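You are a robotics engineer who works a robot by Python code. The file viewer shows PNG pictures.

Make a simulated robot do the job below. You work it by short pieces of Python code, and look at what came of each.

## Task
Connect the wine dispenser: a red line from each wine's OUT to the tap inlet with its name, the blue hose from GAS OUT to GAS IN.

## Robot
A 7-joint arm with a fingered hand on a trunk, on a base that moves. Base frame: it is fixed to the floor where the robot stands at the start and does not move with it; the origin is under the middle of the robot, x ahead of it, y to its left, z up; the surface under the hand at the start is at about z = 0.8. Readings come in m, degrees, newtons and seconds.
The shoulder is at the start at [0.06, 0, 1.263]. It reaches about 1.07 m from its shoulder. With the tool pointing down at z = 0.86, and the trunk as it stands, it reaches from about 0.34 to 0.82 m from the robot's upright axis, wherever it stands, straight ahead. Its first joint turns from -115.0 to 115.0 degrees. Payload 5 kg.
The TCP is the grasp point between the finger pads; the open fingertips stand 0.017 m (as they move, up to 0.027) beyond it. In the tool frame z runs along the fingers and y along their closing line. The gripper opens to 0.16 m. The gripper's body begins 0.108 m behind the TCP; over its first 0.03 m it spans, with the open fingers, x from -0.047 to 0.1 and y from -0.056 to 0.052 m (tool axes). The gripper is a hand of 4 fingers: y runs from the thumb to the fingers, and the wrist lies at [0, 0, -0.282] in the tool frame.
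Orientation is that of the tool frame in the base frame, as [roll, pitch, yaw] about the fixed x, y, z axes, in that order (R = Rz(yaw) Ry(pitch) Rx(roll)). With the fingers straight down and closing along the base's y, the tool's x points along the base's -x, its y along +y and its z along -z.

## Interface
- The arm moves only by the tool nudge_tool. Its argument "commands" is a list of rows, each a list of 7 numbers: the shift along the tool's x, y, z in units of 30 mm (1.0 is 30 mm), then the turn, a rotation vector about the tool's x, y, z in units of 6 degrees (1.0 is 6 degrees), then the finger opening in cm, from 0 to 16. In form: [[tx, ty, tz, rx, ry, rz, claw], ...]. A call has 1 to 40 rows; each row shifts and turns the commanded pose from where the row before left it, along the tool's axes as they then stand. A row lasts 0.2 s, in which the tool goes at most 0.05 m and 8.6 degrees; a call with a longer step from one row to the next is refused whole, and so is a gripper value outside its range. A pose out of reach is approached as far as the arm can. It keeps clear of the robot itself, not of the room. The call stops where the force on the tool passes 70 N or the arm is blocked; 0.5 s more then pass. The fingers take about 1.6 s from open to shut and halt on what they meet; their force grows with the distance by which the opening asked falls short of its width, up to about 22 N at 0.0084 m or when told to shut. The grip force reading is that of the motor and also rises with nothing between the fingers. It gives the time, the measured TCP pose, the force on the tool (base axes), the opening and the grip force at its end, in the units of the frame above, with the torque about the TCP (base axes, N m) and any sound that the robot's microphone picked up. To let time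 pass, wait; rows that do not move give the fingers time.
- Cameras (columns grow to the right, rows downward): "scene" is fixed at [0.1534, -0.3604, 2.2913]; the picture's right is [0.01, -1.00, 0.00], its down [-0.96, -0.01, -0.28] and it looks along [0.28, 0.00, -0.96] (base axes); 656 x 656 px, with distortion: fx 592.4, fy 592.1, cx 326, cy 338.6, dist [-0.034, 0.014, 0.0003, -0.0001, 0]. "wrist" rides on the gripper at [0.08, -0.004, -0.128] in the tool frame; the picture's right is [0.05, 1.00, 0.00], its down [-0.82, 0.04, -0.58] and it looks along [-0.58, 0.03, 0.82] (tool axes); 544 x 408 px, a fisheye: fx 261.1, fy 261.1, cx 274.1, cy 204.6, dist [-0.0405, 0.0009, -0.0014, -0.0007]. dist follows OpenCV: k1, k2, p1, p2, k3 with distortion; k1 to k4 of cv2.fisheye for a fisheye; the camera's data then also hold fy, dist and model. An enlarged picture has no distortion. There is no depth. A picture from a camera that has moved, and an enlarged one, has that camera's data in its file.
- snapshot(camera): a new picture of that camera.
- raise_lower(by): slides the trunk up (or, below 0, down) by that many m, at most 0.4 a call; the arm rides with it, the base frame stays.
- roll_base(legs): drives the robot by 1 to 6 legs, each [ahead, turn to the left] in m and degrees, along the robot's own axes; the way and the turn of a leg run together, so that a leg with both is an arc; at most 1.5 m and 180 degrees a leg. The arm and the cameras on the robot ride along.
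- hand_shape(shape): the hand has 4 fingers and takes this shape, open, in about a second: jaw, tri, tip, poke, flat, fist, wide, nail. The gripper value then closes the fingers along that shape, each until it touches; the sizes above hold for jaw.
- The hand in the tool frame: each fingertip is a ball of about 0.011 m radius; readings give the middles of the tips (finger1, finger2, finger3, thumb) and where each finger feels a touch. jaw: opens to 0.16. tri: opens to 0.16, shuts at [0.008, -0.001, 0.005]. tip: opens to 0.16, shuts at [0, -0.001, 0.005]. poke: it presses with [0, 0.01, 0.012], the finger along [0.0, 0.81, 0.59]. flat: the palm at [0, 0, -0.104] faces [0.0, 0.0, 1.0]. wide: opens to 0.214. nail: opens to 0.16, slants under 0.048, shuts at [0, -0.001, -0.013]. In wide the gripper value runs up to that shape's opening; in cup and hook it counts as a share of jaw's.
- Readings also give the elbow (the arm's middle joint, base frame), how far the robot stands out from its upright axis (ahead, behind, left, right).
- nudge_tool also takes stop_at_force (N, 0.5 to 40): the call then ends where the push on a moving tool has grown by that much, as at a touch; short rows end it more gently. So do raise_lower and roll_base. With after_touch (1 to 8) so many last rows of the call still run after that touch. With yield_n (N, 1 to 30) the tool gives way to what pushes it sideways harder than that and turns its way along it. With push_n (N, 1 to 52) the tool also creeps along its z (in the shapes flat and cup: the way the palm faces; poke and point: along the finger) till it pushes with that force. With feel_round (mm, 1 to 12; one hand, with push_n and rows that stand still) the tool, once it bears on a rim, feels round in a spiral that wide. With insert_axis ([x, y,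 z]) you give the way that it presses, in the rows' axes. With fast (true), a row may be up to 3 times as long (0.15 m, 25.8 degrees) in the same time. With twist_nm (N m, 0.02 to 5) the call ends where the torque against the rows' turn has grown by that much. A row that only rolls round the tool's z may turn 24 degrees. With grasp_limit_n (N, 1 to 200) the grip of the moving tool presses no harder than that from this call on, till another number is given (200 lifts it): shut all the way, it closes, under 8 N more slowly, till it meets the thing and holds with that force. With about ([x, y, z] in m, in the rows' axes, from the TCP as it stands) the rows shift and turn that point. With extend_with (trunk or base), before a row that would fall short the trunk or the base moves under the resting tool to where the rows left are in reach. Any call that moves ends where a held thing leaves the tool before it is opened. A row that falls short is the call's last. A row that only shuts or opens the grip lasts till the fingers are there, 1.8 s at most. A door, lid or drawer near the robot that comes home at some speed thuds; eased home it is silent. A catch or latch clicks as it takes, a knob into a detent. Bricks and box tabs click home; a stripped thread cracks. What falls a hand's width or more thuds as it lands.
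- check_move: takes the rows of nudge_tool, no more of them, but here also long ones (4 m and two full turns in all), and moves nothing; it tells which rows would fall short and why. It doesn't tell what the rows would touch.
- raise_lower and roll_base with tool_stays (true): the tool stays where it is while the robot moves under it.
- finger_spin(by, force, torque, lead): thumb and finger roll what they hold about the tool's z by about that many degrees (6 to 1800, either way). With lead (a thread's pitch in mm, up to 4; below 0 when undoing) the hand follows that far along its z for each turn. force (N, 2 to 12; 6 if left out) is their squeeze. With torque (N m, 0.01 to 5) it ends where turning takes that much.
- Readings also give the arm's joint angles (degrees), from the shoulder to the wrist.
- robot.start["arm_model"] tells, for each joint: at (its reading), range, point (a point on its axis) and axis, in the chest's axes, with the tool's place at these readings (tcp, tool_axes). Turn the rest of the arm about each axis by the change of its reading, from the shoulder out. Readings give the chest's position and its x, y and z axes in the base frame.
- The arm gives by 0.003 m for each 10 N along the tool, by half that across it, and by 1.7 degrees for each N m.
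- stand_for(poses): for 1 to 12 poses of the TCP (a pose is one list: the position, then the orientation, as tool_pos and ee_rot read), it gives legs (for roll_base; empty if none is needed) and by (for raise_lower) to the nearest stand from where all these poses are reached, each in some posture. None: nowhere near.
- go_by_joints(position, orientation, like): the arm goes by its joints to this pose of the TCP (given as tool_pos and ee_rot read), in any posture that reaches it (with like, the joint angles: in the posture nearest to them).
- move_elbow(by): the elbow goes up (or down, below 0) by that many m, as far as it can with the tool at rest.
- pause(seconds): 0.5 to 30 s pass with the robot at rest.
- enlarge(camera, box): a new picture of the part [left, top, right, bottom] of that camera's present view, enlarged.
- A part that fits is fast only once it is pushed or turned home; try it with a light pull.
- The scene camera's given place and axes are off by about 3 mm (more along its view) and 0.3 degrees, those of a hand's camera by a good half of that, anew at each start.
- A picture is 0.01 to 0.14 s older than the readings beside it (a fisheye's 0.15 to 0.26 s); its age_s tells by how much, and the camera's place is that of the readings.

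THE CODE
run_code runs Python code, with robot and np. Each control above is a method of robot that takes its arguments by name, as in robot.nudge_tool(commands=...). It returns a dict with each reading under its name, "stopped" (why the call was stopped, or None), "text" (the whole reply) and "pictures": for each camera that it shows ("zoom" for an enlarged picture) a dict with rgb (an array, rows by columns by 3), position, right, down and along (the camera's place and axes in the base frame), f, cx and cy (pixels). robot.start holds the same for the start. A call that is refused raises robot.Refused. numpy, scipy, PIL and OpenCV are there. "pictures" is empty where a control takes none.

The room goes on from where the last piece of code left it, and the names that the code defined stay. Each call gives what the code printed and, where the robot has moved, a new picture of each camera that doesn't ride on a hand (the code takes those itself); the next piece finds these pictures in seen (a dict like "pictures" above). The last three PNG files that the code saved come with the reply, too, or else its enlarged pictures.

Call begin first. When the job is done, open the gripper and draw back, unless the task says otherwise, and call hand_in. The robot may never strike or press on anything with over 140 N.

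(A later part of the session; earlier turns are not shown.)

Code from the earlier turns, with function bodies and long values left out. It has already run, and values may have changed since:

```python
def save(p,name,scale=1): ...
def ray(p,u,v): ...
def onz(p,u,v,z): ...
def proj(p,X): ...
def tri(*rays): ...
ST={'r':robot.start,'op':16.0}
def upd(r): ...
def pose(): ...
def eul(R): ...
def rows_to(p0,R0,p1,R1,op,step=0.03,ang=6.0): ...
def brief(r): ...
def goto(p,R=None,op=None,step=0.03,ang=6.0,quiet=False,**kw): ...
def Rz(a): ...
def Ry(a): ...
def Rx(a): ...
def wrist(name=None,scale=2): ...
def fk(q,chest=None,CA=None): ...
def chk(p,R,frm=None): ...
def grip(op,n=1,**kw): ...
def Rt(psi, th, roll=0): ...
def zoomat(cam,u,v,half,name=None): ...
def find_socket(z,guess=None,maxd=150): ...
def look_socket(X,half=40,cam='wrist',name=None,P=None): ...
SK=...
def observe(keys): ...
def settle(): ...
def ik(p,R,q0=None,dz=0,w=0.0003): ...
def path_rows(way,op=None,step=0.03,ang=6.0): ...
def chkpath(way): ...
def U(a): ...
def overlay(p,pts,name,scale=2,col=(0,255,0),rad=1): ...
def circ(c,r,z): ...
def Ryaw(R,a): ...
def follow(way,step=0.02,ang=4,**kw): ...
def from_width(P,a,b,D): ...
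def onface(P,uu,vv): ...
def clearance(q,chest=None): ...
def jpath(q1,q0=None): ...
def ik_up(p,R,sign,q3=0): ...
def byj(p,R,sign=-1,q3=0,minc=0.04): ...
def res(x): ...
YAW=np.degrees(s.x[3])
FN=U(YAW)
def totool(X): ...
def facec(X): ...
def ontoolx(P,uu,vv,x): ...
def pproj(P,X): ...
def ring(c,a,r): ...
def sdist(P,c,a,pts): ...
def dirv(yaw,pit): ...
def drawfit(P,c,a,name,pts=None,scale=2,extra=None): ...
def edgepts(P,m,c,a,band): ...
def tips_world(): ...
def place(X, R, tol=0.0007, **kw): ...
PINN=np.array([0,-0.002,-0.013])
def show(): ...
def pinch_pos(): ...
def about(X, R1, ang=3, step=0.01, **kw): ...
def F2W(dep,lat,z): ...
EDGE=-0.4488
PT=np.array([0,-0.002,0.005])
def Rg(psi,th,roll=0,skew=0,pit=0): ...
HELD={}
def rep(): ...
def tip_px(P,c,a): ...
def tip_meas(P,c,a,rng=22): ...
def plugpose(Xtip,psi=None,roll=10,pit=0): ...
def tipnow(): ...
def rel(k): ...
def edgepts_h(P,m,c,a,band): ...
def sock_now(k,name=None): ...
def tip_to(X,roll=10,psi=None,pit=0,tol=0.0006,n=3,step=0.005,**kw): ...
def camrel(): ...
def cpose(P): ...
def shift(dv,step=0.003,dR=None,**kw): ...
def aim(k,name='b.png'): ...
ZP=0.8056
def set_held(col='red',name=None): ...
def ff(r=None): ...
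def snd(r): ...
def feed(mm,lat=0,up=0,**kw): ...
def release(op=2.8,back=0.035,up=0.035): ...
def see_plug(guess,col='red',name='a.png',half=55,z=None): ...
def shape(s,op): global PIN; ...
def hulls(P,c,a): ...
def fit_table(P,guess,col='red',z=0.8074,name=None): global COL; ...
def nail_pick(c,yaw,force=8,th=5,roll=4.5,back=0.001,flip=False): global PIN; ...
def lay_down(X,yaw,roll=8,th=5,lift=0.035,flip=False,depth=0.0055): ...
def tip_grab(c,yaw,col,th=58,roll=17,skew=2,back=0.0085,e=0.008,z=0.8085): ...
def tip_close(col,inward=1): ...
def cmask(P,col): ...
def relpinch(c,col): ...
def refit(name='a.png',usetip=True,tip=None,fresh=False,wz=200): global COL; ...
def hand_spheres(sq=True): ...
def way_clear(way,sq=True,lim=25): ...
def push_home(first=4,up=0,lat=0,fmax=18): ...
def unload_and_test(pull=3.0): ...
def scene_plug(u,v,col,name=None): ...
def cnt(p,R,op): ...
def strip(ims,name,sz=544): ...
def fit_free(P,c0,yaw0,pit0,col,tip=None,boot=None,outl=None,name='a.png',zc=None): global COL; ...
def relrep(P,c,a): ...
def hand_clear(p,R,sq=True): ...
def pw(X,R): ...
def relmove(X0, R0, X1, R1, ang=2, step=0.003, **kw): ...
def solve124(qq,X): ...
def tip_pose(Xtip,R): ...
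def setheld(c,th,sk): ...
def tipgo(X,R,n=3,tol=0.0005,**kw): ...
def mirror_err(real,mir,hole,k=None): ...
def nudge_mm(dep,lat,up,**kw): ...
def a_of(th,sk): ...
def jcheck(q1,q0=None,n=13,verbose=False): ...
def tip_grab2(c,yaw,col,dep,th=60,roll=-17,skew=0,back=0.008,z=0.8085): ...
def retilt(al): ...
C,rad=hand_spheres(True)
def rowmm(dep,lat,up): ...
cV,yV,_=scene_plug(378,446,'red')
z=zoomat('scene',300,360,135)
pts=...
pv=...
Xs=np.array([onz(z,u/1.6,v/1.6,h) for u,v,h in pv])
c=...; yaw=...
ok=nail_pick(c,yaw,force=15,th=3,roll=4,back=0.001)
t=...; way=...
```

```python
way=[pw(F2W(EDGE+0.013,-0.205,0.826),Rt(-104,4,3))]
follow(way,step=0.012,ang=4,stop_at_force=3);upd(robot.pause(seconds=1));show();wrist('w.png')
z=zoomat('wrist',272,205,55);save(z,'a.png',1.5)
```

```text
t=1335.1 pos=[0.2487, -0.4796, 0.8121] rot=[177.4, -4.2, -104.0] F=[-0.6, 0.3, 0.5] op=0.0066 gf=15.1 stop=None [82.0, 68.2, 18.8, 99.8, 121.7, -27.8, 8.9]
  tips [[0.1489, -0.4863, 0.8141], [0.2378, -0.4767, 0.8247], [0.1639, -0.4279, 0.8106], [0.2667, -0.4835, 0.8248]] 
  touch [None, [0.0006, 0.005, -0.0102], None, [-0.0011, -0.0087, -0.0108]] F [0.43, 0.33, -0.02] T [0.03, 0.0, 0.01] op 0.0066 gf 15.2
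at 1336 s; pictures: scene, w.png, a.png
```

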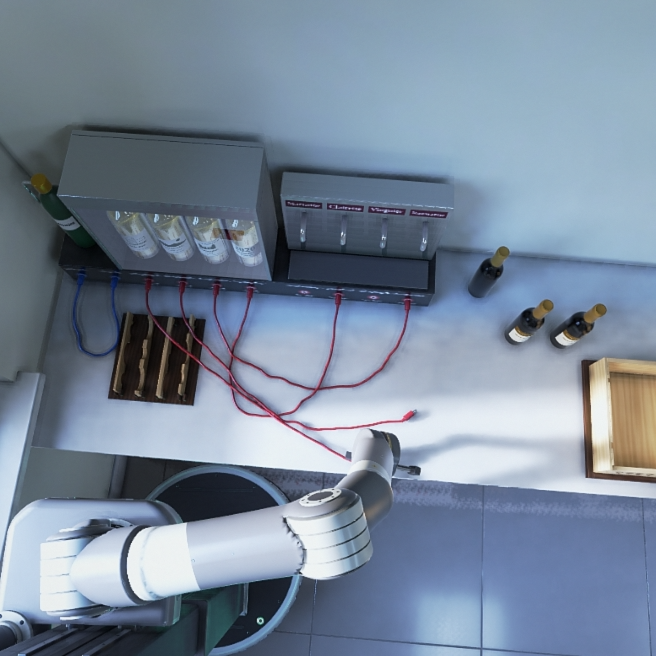

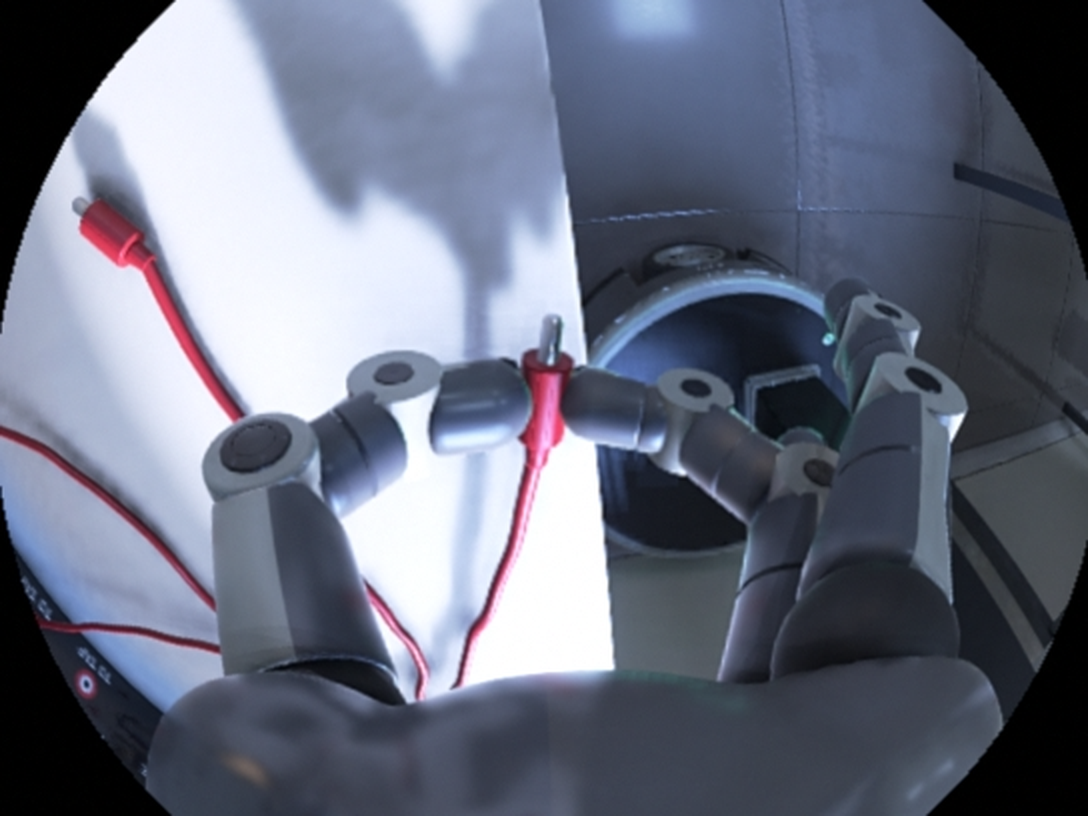

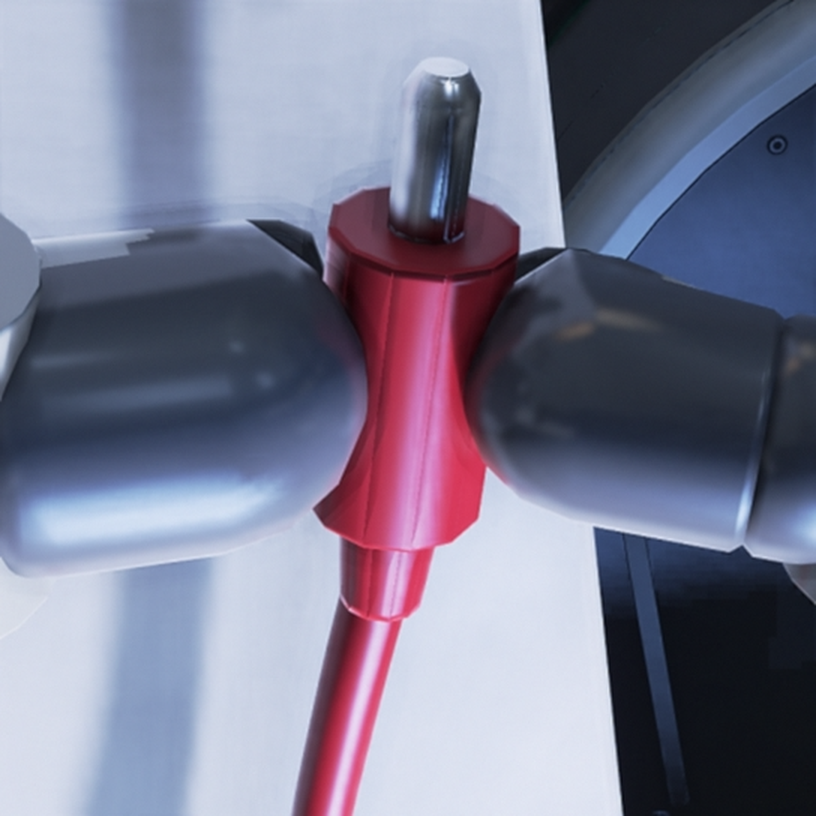

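```python
lay_down(F2W(EDGE+0.011,-0.198,0.8074),-101,roll=3,th=4)
wrist('w.png')
c,yaw,e=see_plug(F2W(EDGE+0.011,-0.198,ZP),'red')
```

```text
t=1336.7 pos=[0.2464, -0.4692, 0.8125] rot=[176.9, -4.0, -100.9] F=[-0.1, 0.7, -0.3] op=0.0066 gf=14.5 stop=None [81.8, 67.7, 18.6, 101.2, 120.1, -27.6, 7.8]
pinch [ 0.2507 -0.4707  0.8179] err [ 0.5 -0.1  1.1] t=1338.4 pos=[0.2478, -0.4711, 0.8051] rot=[176.8, -4.3, -101.0] F=[-0.2, -0.1, -0.5] op=0.0066 gf=14.8 stop=None
  tips [[0.1481, -0.4829, 0.8042], [0.2366, -0.4689, 0.8139], [0.1602, -0.4238, 0.8007], [0.2658, -0.4742, 0.8138]] 
  touch [None, [0.0008, 0.0051, -0.0107], None, [-0.0008, -0.0088, -0.0116]] F [0.6, 0.0, -0.5] T [0.03, 0.0, -0.02] op 0.0066 gf 14.7
plug [ 0.2457 -0.4692  0.8056] -109.8 0.4 face [-0.442  -0.1966  0.8056]
at 1343 s; pictures: scene, w.png, a.png
```

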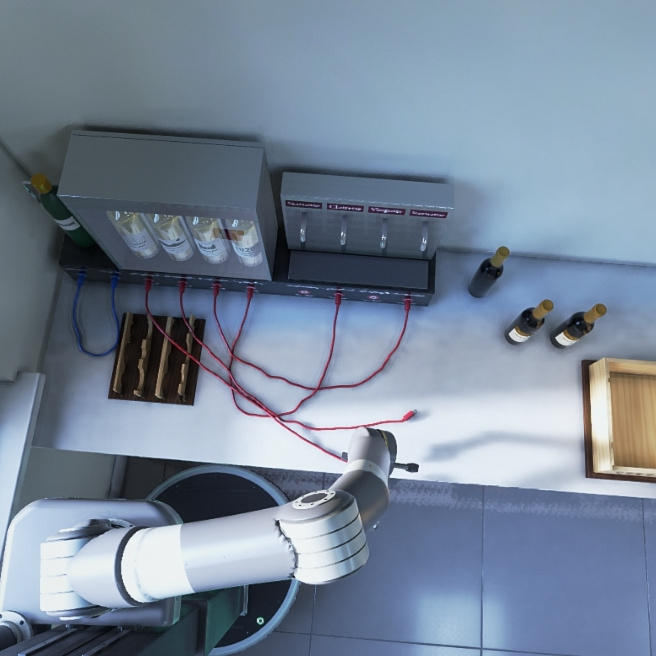

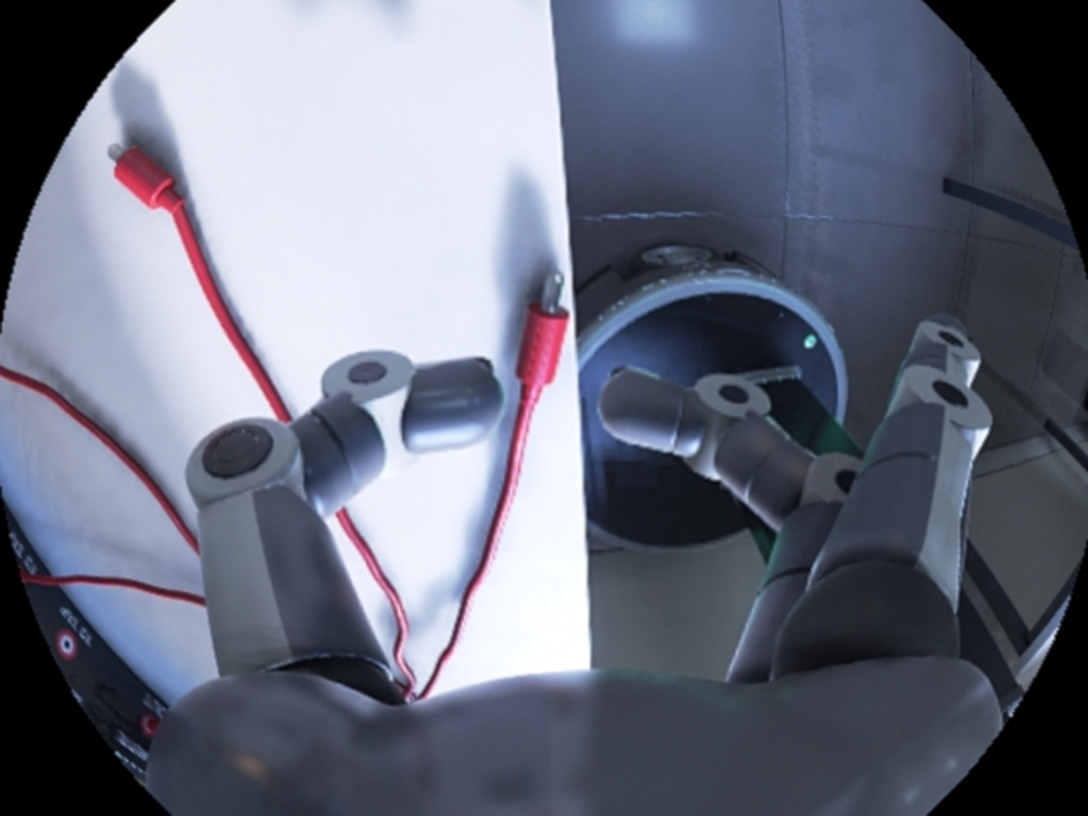

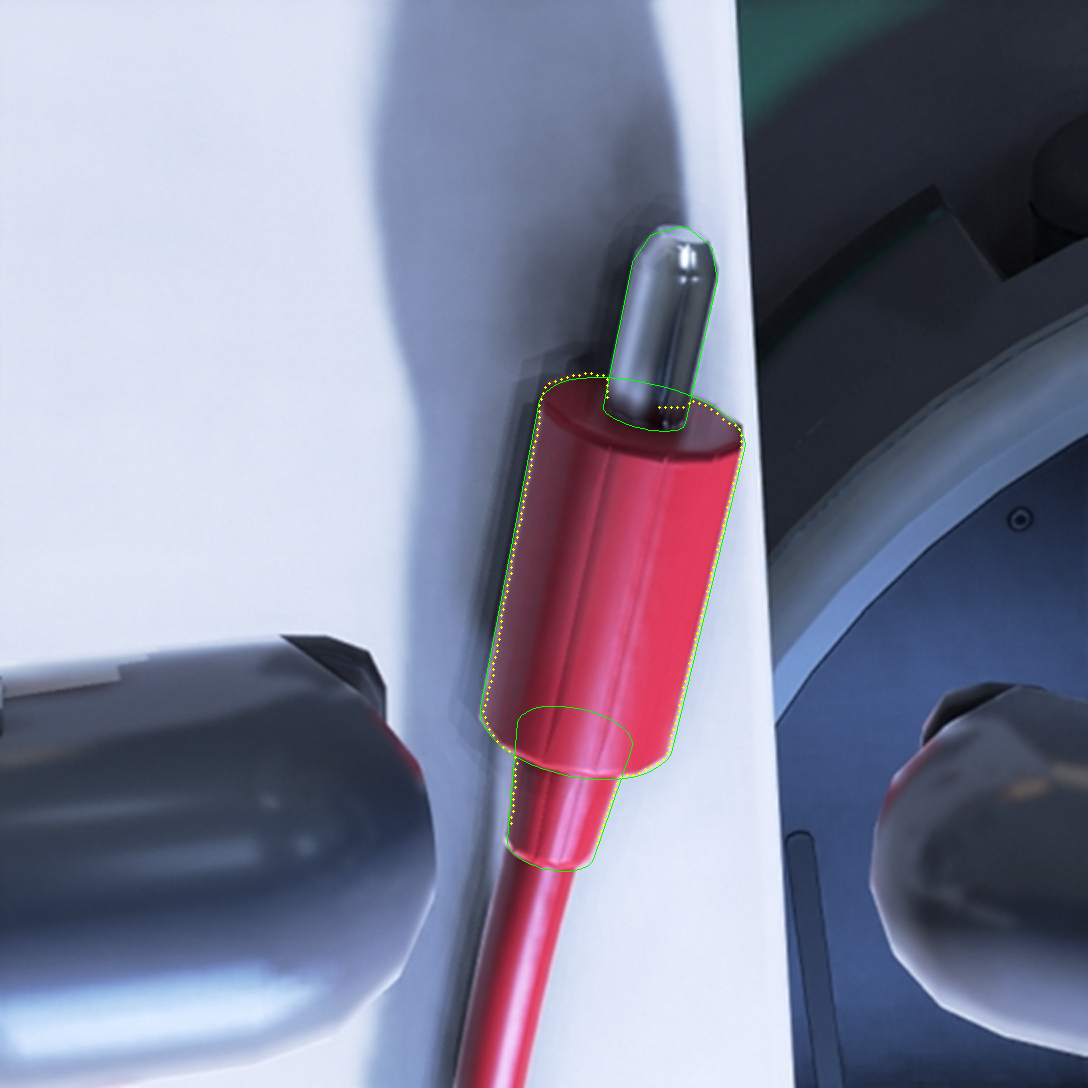

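```python
P=zoomat('wrist',270,170,55);W=wrist()
print('edge',[facec(onz(W,u/2,v/2,0.7982)).round(4).tolist() for u,v in [(565,180),(574,300),(587,560)]])
p,R=pose();goto(p+[0,0,0.05],R,quiet=True);shape('tip',3.8)
Rp=Rg(yaw,60,-17,4);X=F2W(-0.4445,-0.189,0.8075);print(cnt(*pw(X,Rp),3.8),cnt(*pw(X,Rp),2.3),cnt(*pw(X,Rp),1.2),hand_clear(*pw(X,Rp),False)['counter'])
Rh=Rg(yaw,58,-16,4)
way=[pw(F2W(-0.44,-0.185,0.91),Rh),pw(F2W(-0.442,-0.187,0.85),Rh)]
print(way_clear(way,False));t=chkpath(way);print(t)
if 'every row' in t:
    follow(way,step=0.02,ang=4);print(ST['r']['elbow'])
    c,yaw,e=see_plug(c,'red');W=wrist('w.png')
```

```text
edge [[-0.4543, -0.2517, 0.7982], [-0.4546, -0.2091, 0.7982], [-0.4546, -0.0777, 0.7982]]
[82. 14.  6. 16. 36.] [82.  7.  4. 14. 35.] [82.  2.  2. 12. 34.] (3, 17)
{}
7 rows: every row is in reach
t=1351.5 pos=[0.2452, -0.4549, 0.8522] rot=[-151.9, -53.7, -137.0] F=[0.1, -0.7, 0.9] op=0.0383 gf=0.1 stop=None [49.0, 77.3, 5.2, 117.2, 76.6, -84.4, 143.0]
[0.3151, -0.2873, 1.3904]
plug [ 0.2471 -0.4702  0.8056] -110.2 0.4 face [-0.4405 -0.1975  0.8056]
at 1351 s; pictures: scene, a.png, w.png
```

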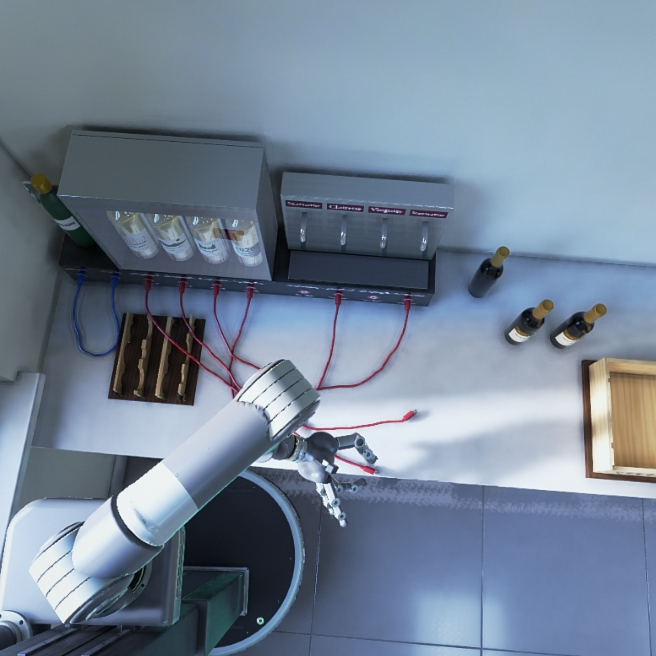

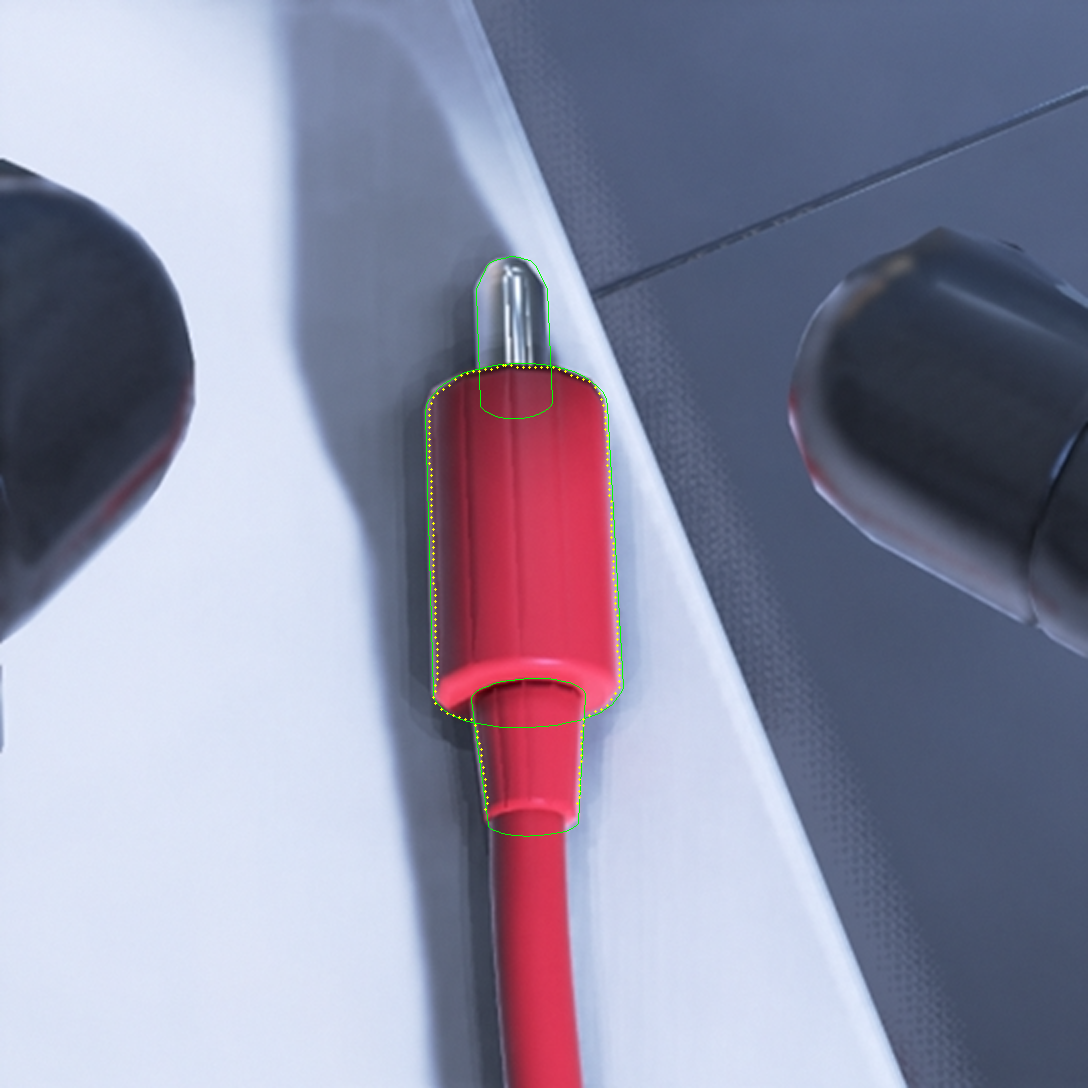

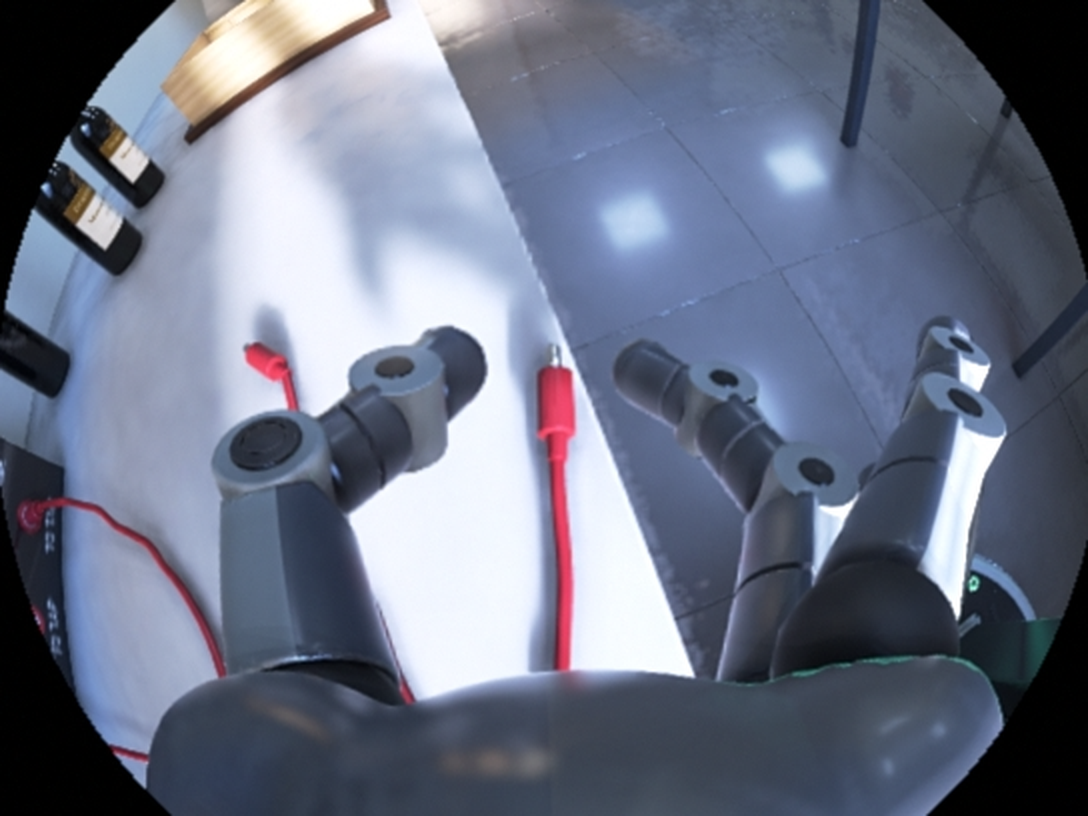

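```python
uu,vv=proj(W,np.array([0.2457,-0.4692,ZP]))[0];P=zoomat('wrist',uu,vv,55)
ed=[facec(onz(P,u/2,v/2,0.7982))[0] for u,v in [(472,0),(722,620),(905,1085)]];print(ed)
dep=float(np.mean(ed))+0.0068;print(dep)
tip_grab2(c,yaw,'red',dep,th=60,roll=-18,skew=4,back=0.0080,z=0.8085)
grip(2.3);o=relpinch(c,'red');show()
```

```text
[np.float64(-0.4532), np.float64(-0.4532), np.float64(-0.4529)]
-0.44630000000000003
pinch [ 0.2428 -0.461   0.8238] err [ 0.8 -1.3  1.3] t=1353.7 pos=[0.2421, -0.456, 0.8256] rot=[-147.8, -54.6, -141.4] F=[0.1, -0.3, 0.0] op=0.0383 gf=0.1 stop=None
pinch [ 0.2418 -0.4592  0.8083] err [-0.2  0.6 -0.2] t=1355.3 pos=[0.2411, -0.4542, 0.8102] rot=[-148.5, -54.2, -141.0] F=[0.7, -0.3, 0.5] op=0.0383 gf=0.0 stop=None
  tips [[0.1225, -0.4036, 0.804], [0.2148, -0.4489, 0.7985], [0.1504, -0.3819, 0.7556], [0.2681, -0.4698, 0.8176]] 
  touch None F [0.16, 0.03, -0.52] T [0.01, 0.02, 0.0] op 0.0383 gf 0.1
t=1357.2 pos=[0.2414, -0.4543, 0.8104] rot=[-148.5, -54.1, -140.8] F=[0.0, 0.1, -0.7] op=0.0216 gf=0.1 stop=None [[0.03, 0.1236, -0.0143], [-0.0002, 0.0198, 0.0064], [-0.0301, 0.12, -0.0103], [0.0009, -0.0223, 0.0043]]
plug rel pinch (along, lateral, up) mm [ 6.9 -1.  -2.3] yaw -115.0
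  tips [[0.1236, -0.4048, 0.804], [0.223, -0.4518, 0.801], [0.1532, -0.3873, 0.7544], [0.2594, -0.467, 0.8158]] 
  touch None F [-0.08, 0.09, 0.04] T [-0.01, 0.02, 0.0] op 0.0216 gf 0.1
at 1357 s; pictures: scene, a.png
```

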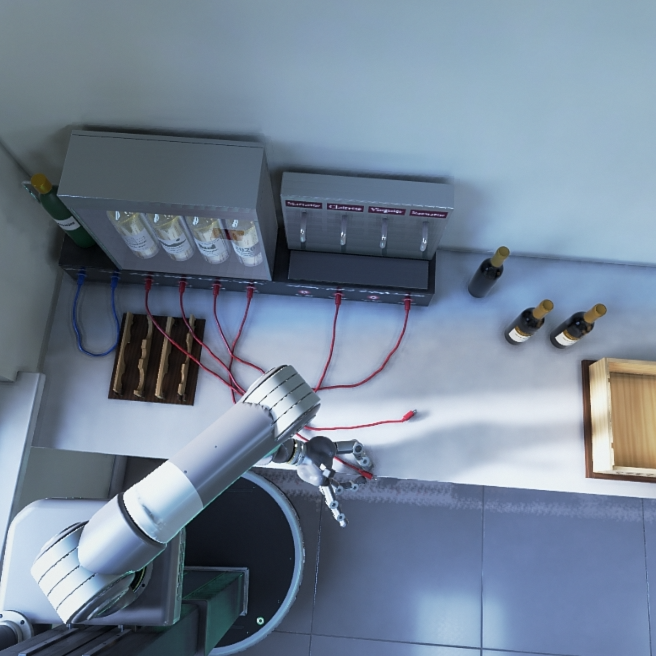

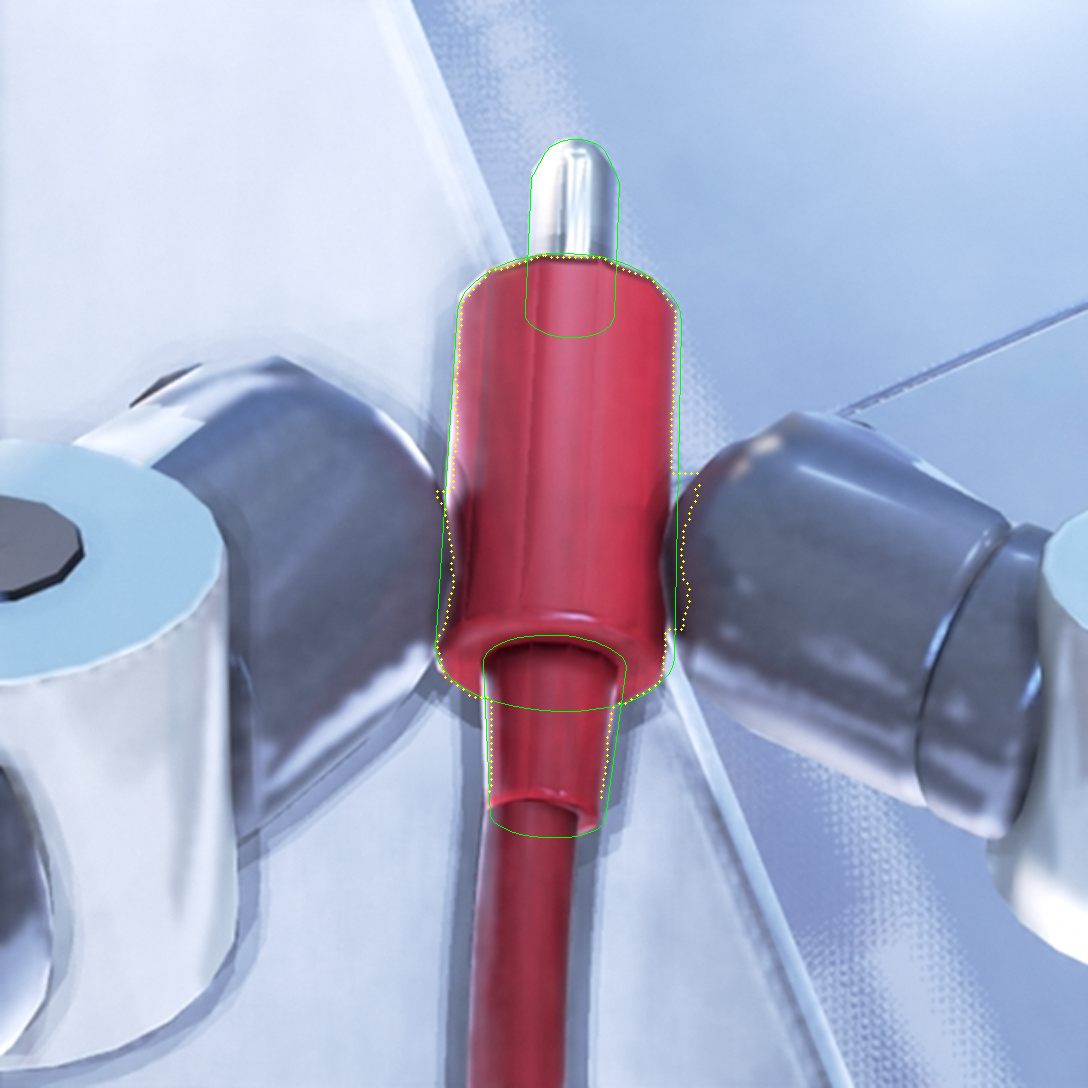

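```python
tip_close('red')
```

```text
tips [[0.1374, -0.4251, 0.8033], [0.2263, -0.4539, 0.802], [0.1619, -0.3998, 0.7532], [0.2563, -0.4647, 0.8138]] 
  touch [None, [-0.0003, 0.007, 0.0068], None, [0.0006, -0.0083, 0.0037]] F [-0.09, 0.1, 0.2] T [-0.01, -0.01, 0.03] op 0.0092 gf 5.5
held c [ 2.4787  1.1164 11.7092] theta 58.3 skew -0.4 pinch depth mm 19.7 spare behind front mm -2.4
  tips [[0.1472, -0.4293, 0.8148], [0.2304, -0.4519, 0.8139], [0.1688, -0.4028, 0.765], [0.259, -0.4615, 0.825]] 
  touch [None, [-0.0003, 0.0067, 0.0056], None, [-0.0008, -0.0074, 0.0034]] F [0.1, 0.09, -0.02] T [0.0, 0.01, 0.0] op 0.0095 gf 22.3
refit change [-0.4  0.5 -0.   1.4 -1.4  2.8]
held c [ 2.3944  1.4206 11.2966] theta 56.9 skew 1.0 pinch depth mm 19.8 spare behind front mm -3.7
at 1362 s; pictures: scene, b.png, c.png
```

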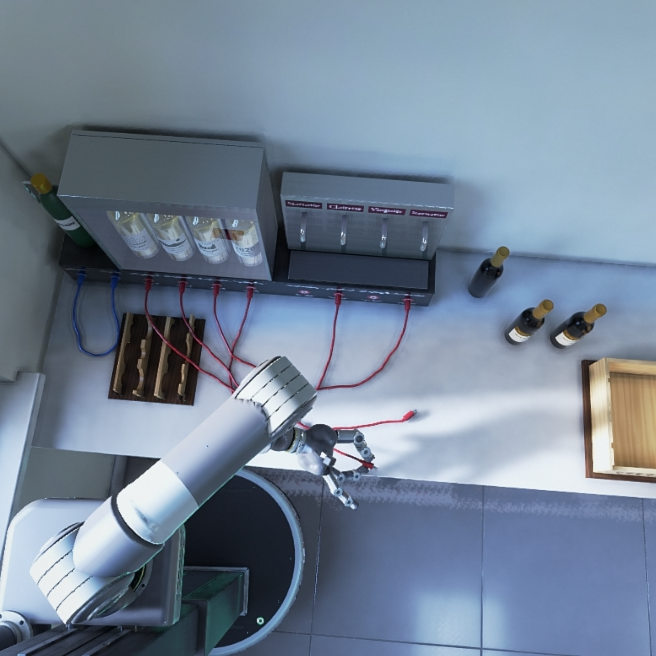

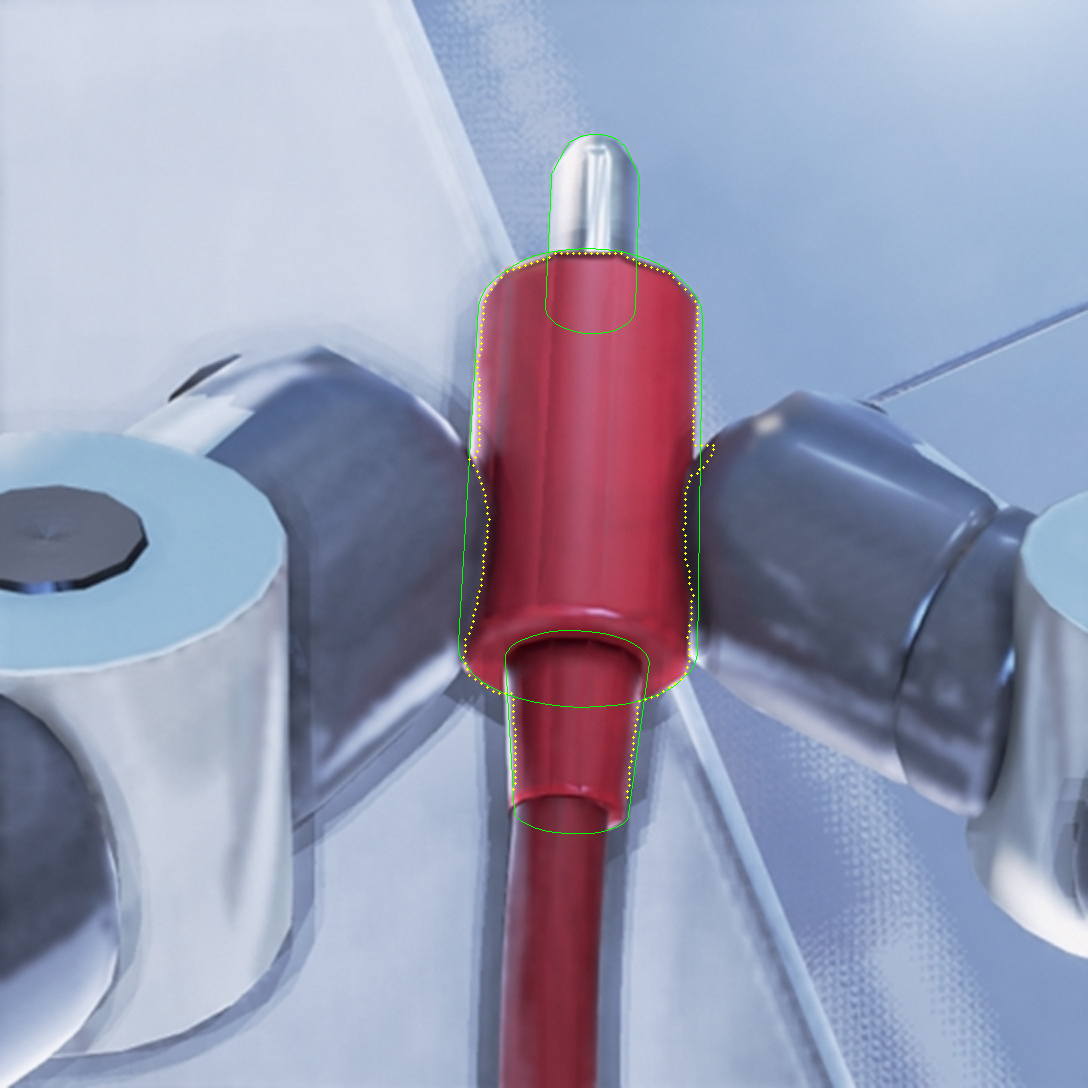

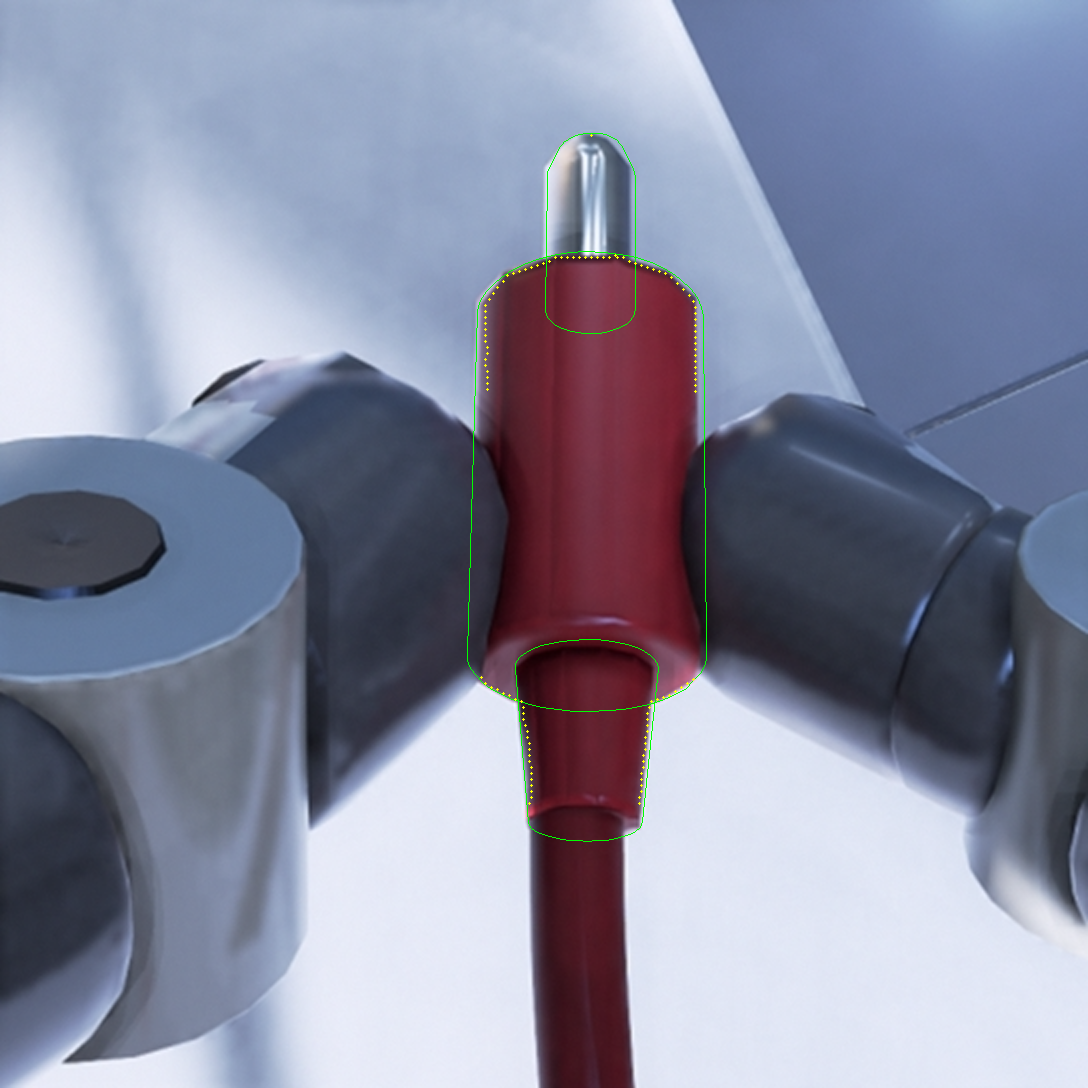

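```python
CUR='vt'
way=[plugpose(F2W(-0.435,-0.21,0.90),-108,-5),plugpose(F2W(-0.35,-0.23,0.93),-78,8),plugpose(F2W(-0.24,-0.225,0.935),-42,15),plugpose(F2W(-0.13,-0.195,0.91),-10,19)]
print(way_clear(way));t=chkpath(way);print(t)
if 'every row' in t:
    follow(way,step=0.015,ang=4);settle();show();print(ST['r']['elbow'])
    wrist('w.png');P=zoomat('wrist',272,185,55);save(P,'c.png',2)
```

```text
{'counter': (22, 9)}
12 rows: every row is in reach
t=1369.3 pos=[0.5239, -0.4791, 0.914] rot=[147.7, -52.8, 15.6] F=[-0.6, 0.4, 0.1] op=0.0095 gf=21.7 stop=None [49.4, 69.1, -9.3, 105.8, -16.4, -69.9, 99.0]
  tips [[0.5268, -0.5637, 0.9666], [0.5259, -0.4957, 0.9161], [0.4889, -0.5797, 0.9221], [0.5289, -0.465, 0.9071]] 
  touch [None, [0.0003, 0.0065, 0.0062], None, [0.0002, -0.0069, 0.0041]] F [-0.08, -0.03, -0.32] T [-0.02, -0.03, -0.03] op 0.0095 gf 22.2
[0.2992, -0.2897, 1.443]
at 1370 s; pictures: scene, w.png, c.png
```

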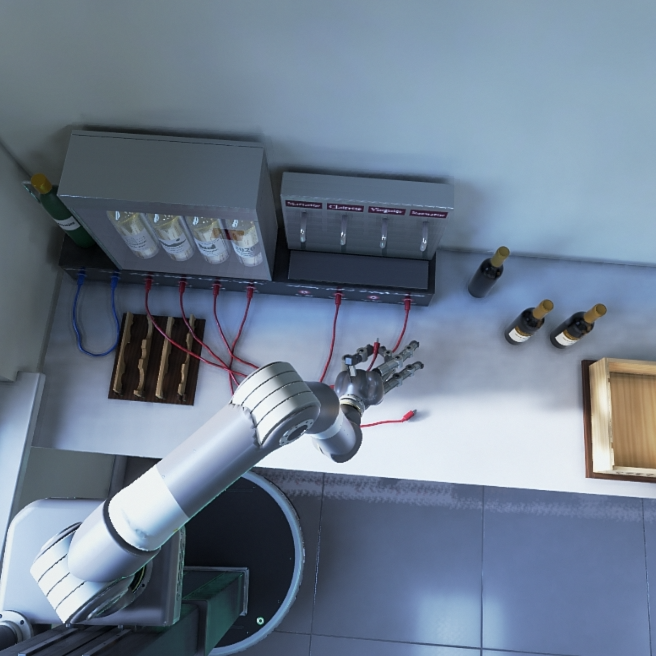

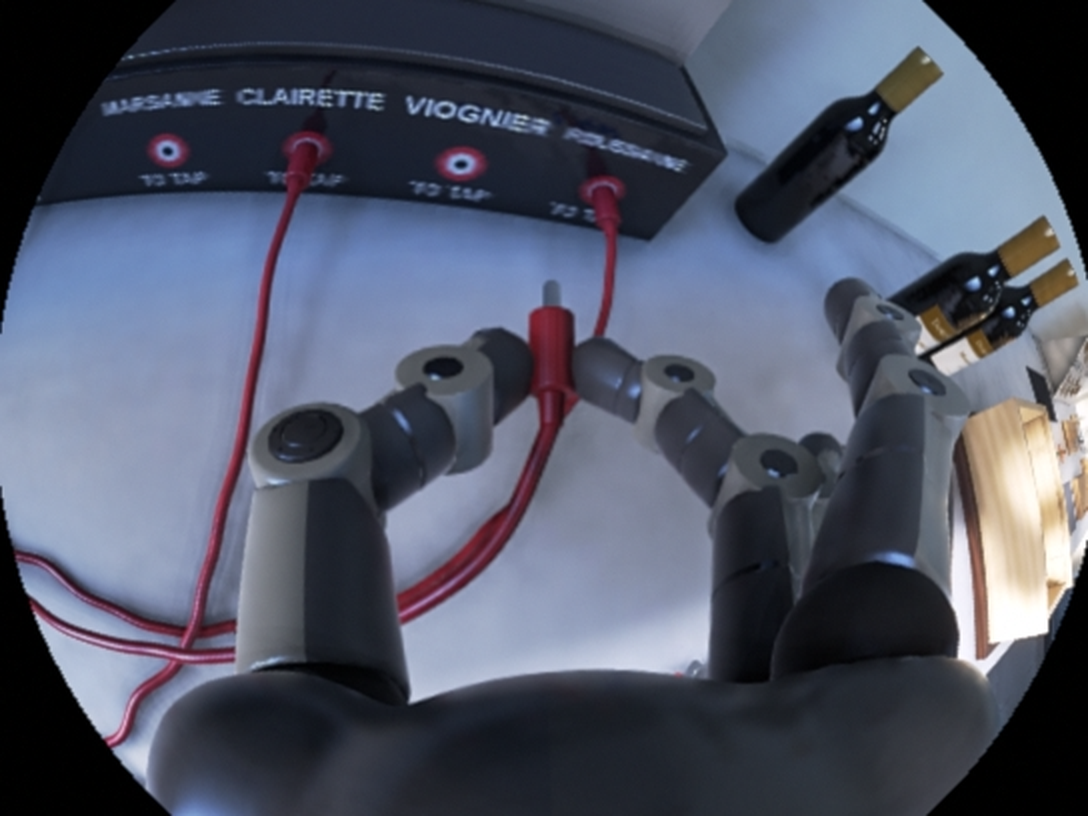

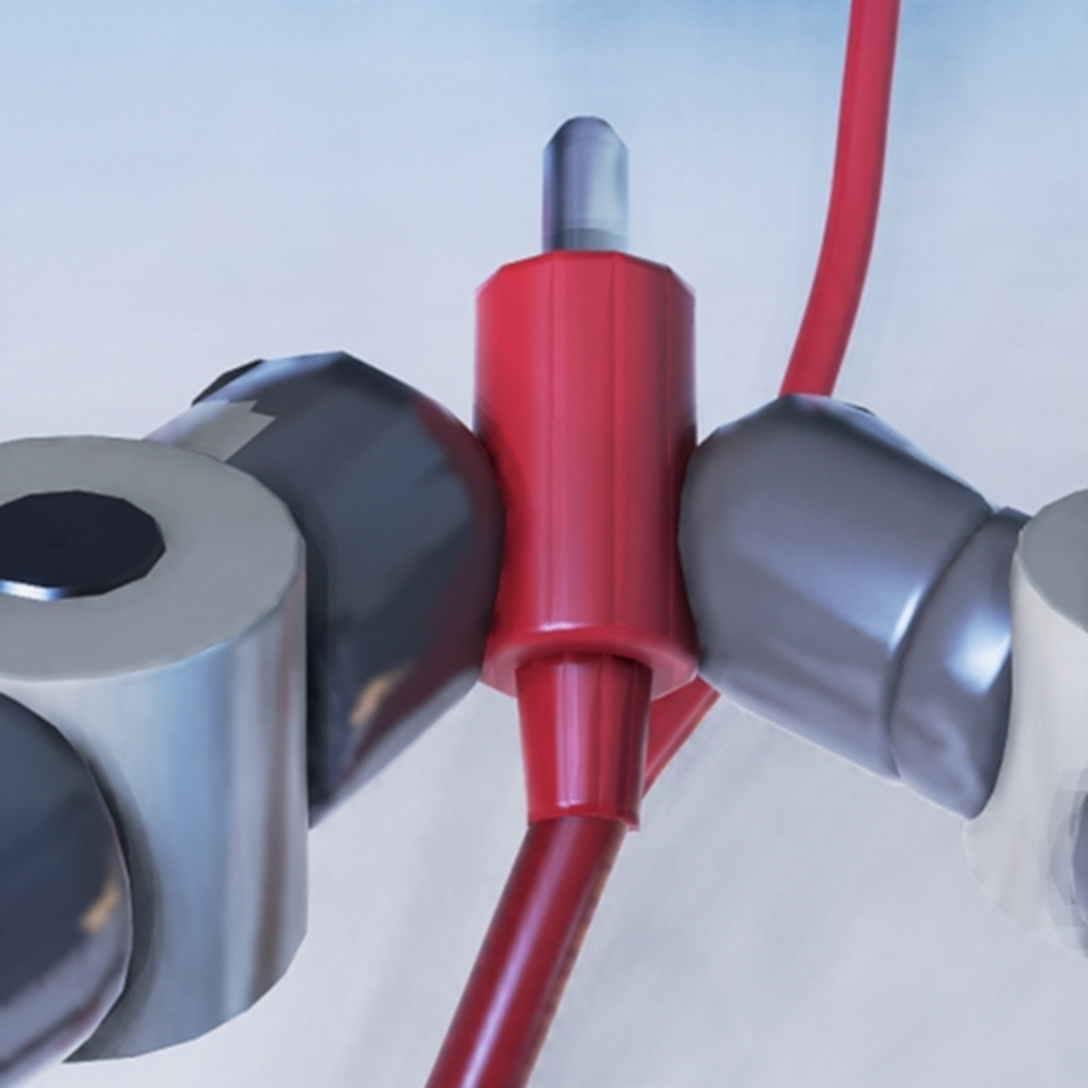

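```python
refit('c.png',tip=(292,58.5));sv=(HELD['c'].copy(),HELD['a'].copy())
for ro in (18,21,24):
    p,R=plugpose(SK['vt']+FN*0.014,YAW-3,ro);cl=hand_clear(p,R)
    Q=np.array([facec(p+R@x) for x in C]);print(ro,cl['plinth'],cl['counter'],'spare low',Q[7].round(3),'thumb',Q[18].round(3),Q[19].round(3))
way=[plugpose(F2W(-0.05,-0.19,0.88),YAW-2,21),plugpose(F2W(-0.014,-0.185,0.855),YAW-2,21),plugpose(F2W(-0.008,-0.18,0.842),YAW-2,21)]
print(way_clear(way));t=chkpath(way);print(t)
if 'every row' in t:
    follow(way,step=0.01,ang=3);tip_to(SK['vt']-FN*0.005,roll=21,psi=YAW-2);settle();show();print(ST['r']['elbow'])
    wrist('w.png');e=aim('vt')
```

```text
refit change [ 0.3 -0.3 -0.   3.3 -0.8  1.2]
held c [ 2.805   1.0644 11.3422] theta 53.6 skew 1.7 pinch depth mm 20.0 spare behind front mm -3.7
18 (-2, 0) (20, 17) spare low [-0.046 -0.272  0.846] thumb [-0.032 -0.14   0.84 ] [-0.06  -0.116  0.855]
21 (-2, 0) (19, 17) spare low [-0.046 -0.272  0.851] thumb [-0.032 -0.14   0.838] [-0.06  -0.115  0.852]
24 (0, 0) (18, 17) spare low [-0.046 -0.271  0.856] thumb [-0.032 -0.14   0.836] [-0.06  -0.115  0.849]
{'counter': (23, 17), 'plinth': (19, 0)}
4 rows: every row is in reach
t=1379.3 pos=[0.6407, -0.4762, 0.8476] rot=[146.6, -49.4, 18.5] F=[-0.8, 0.3, 0.0] op=0.0095 gf=22.0 stop=None [39.7, 80.1, -8.8, 85.2, -14.0, -54.7, 96.8]
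  tips [[0.6554, -0.5578, 0.8961], [0.6489, -0.4903, 0.8434], [0.6158, -0.5772, 0.855], [0.651, -0.4604, 0.8328]] 
  touch [None, [-0.0001, 0.0071, 0.0056], None, [-0.0002, -0.0079, 0.0038]] F [-0.25, 0.14, -0.22] T [-0.01, 0.01, -0.01] op 0.0095 gf 22.1
[0.3548, -0.2537, 1.3597]
tip - socket mm [-6.1  0.5  1. ] angles [-2.   0.1] socket-model [-0.1 -1.3 -1.2]
at 1381 s; pictures: scene, c.png, w.png, b.png
```

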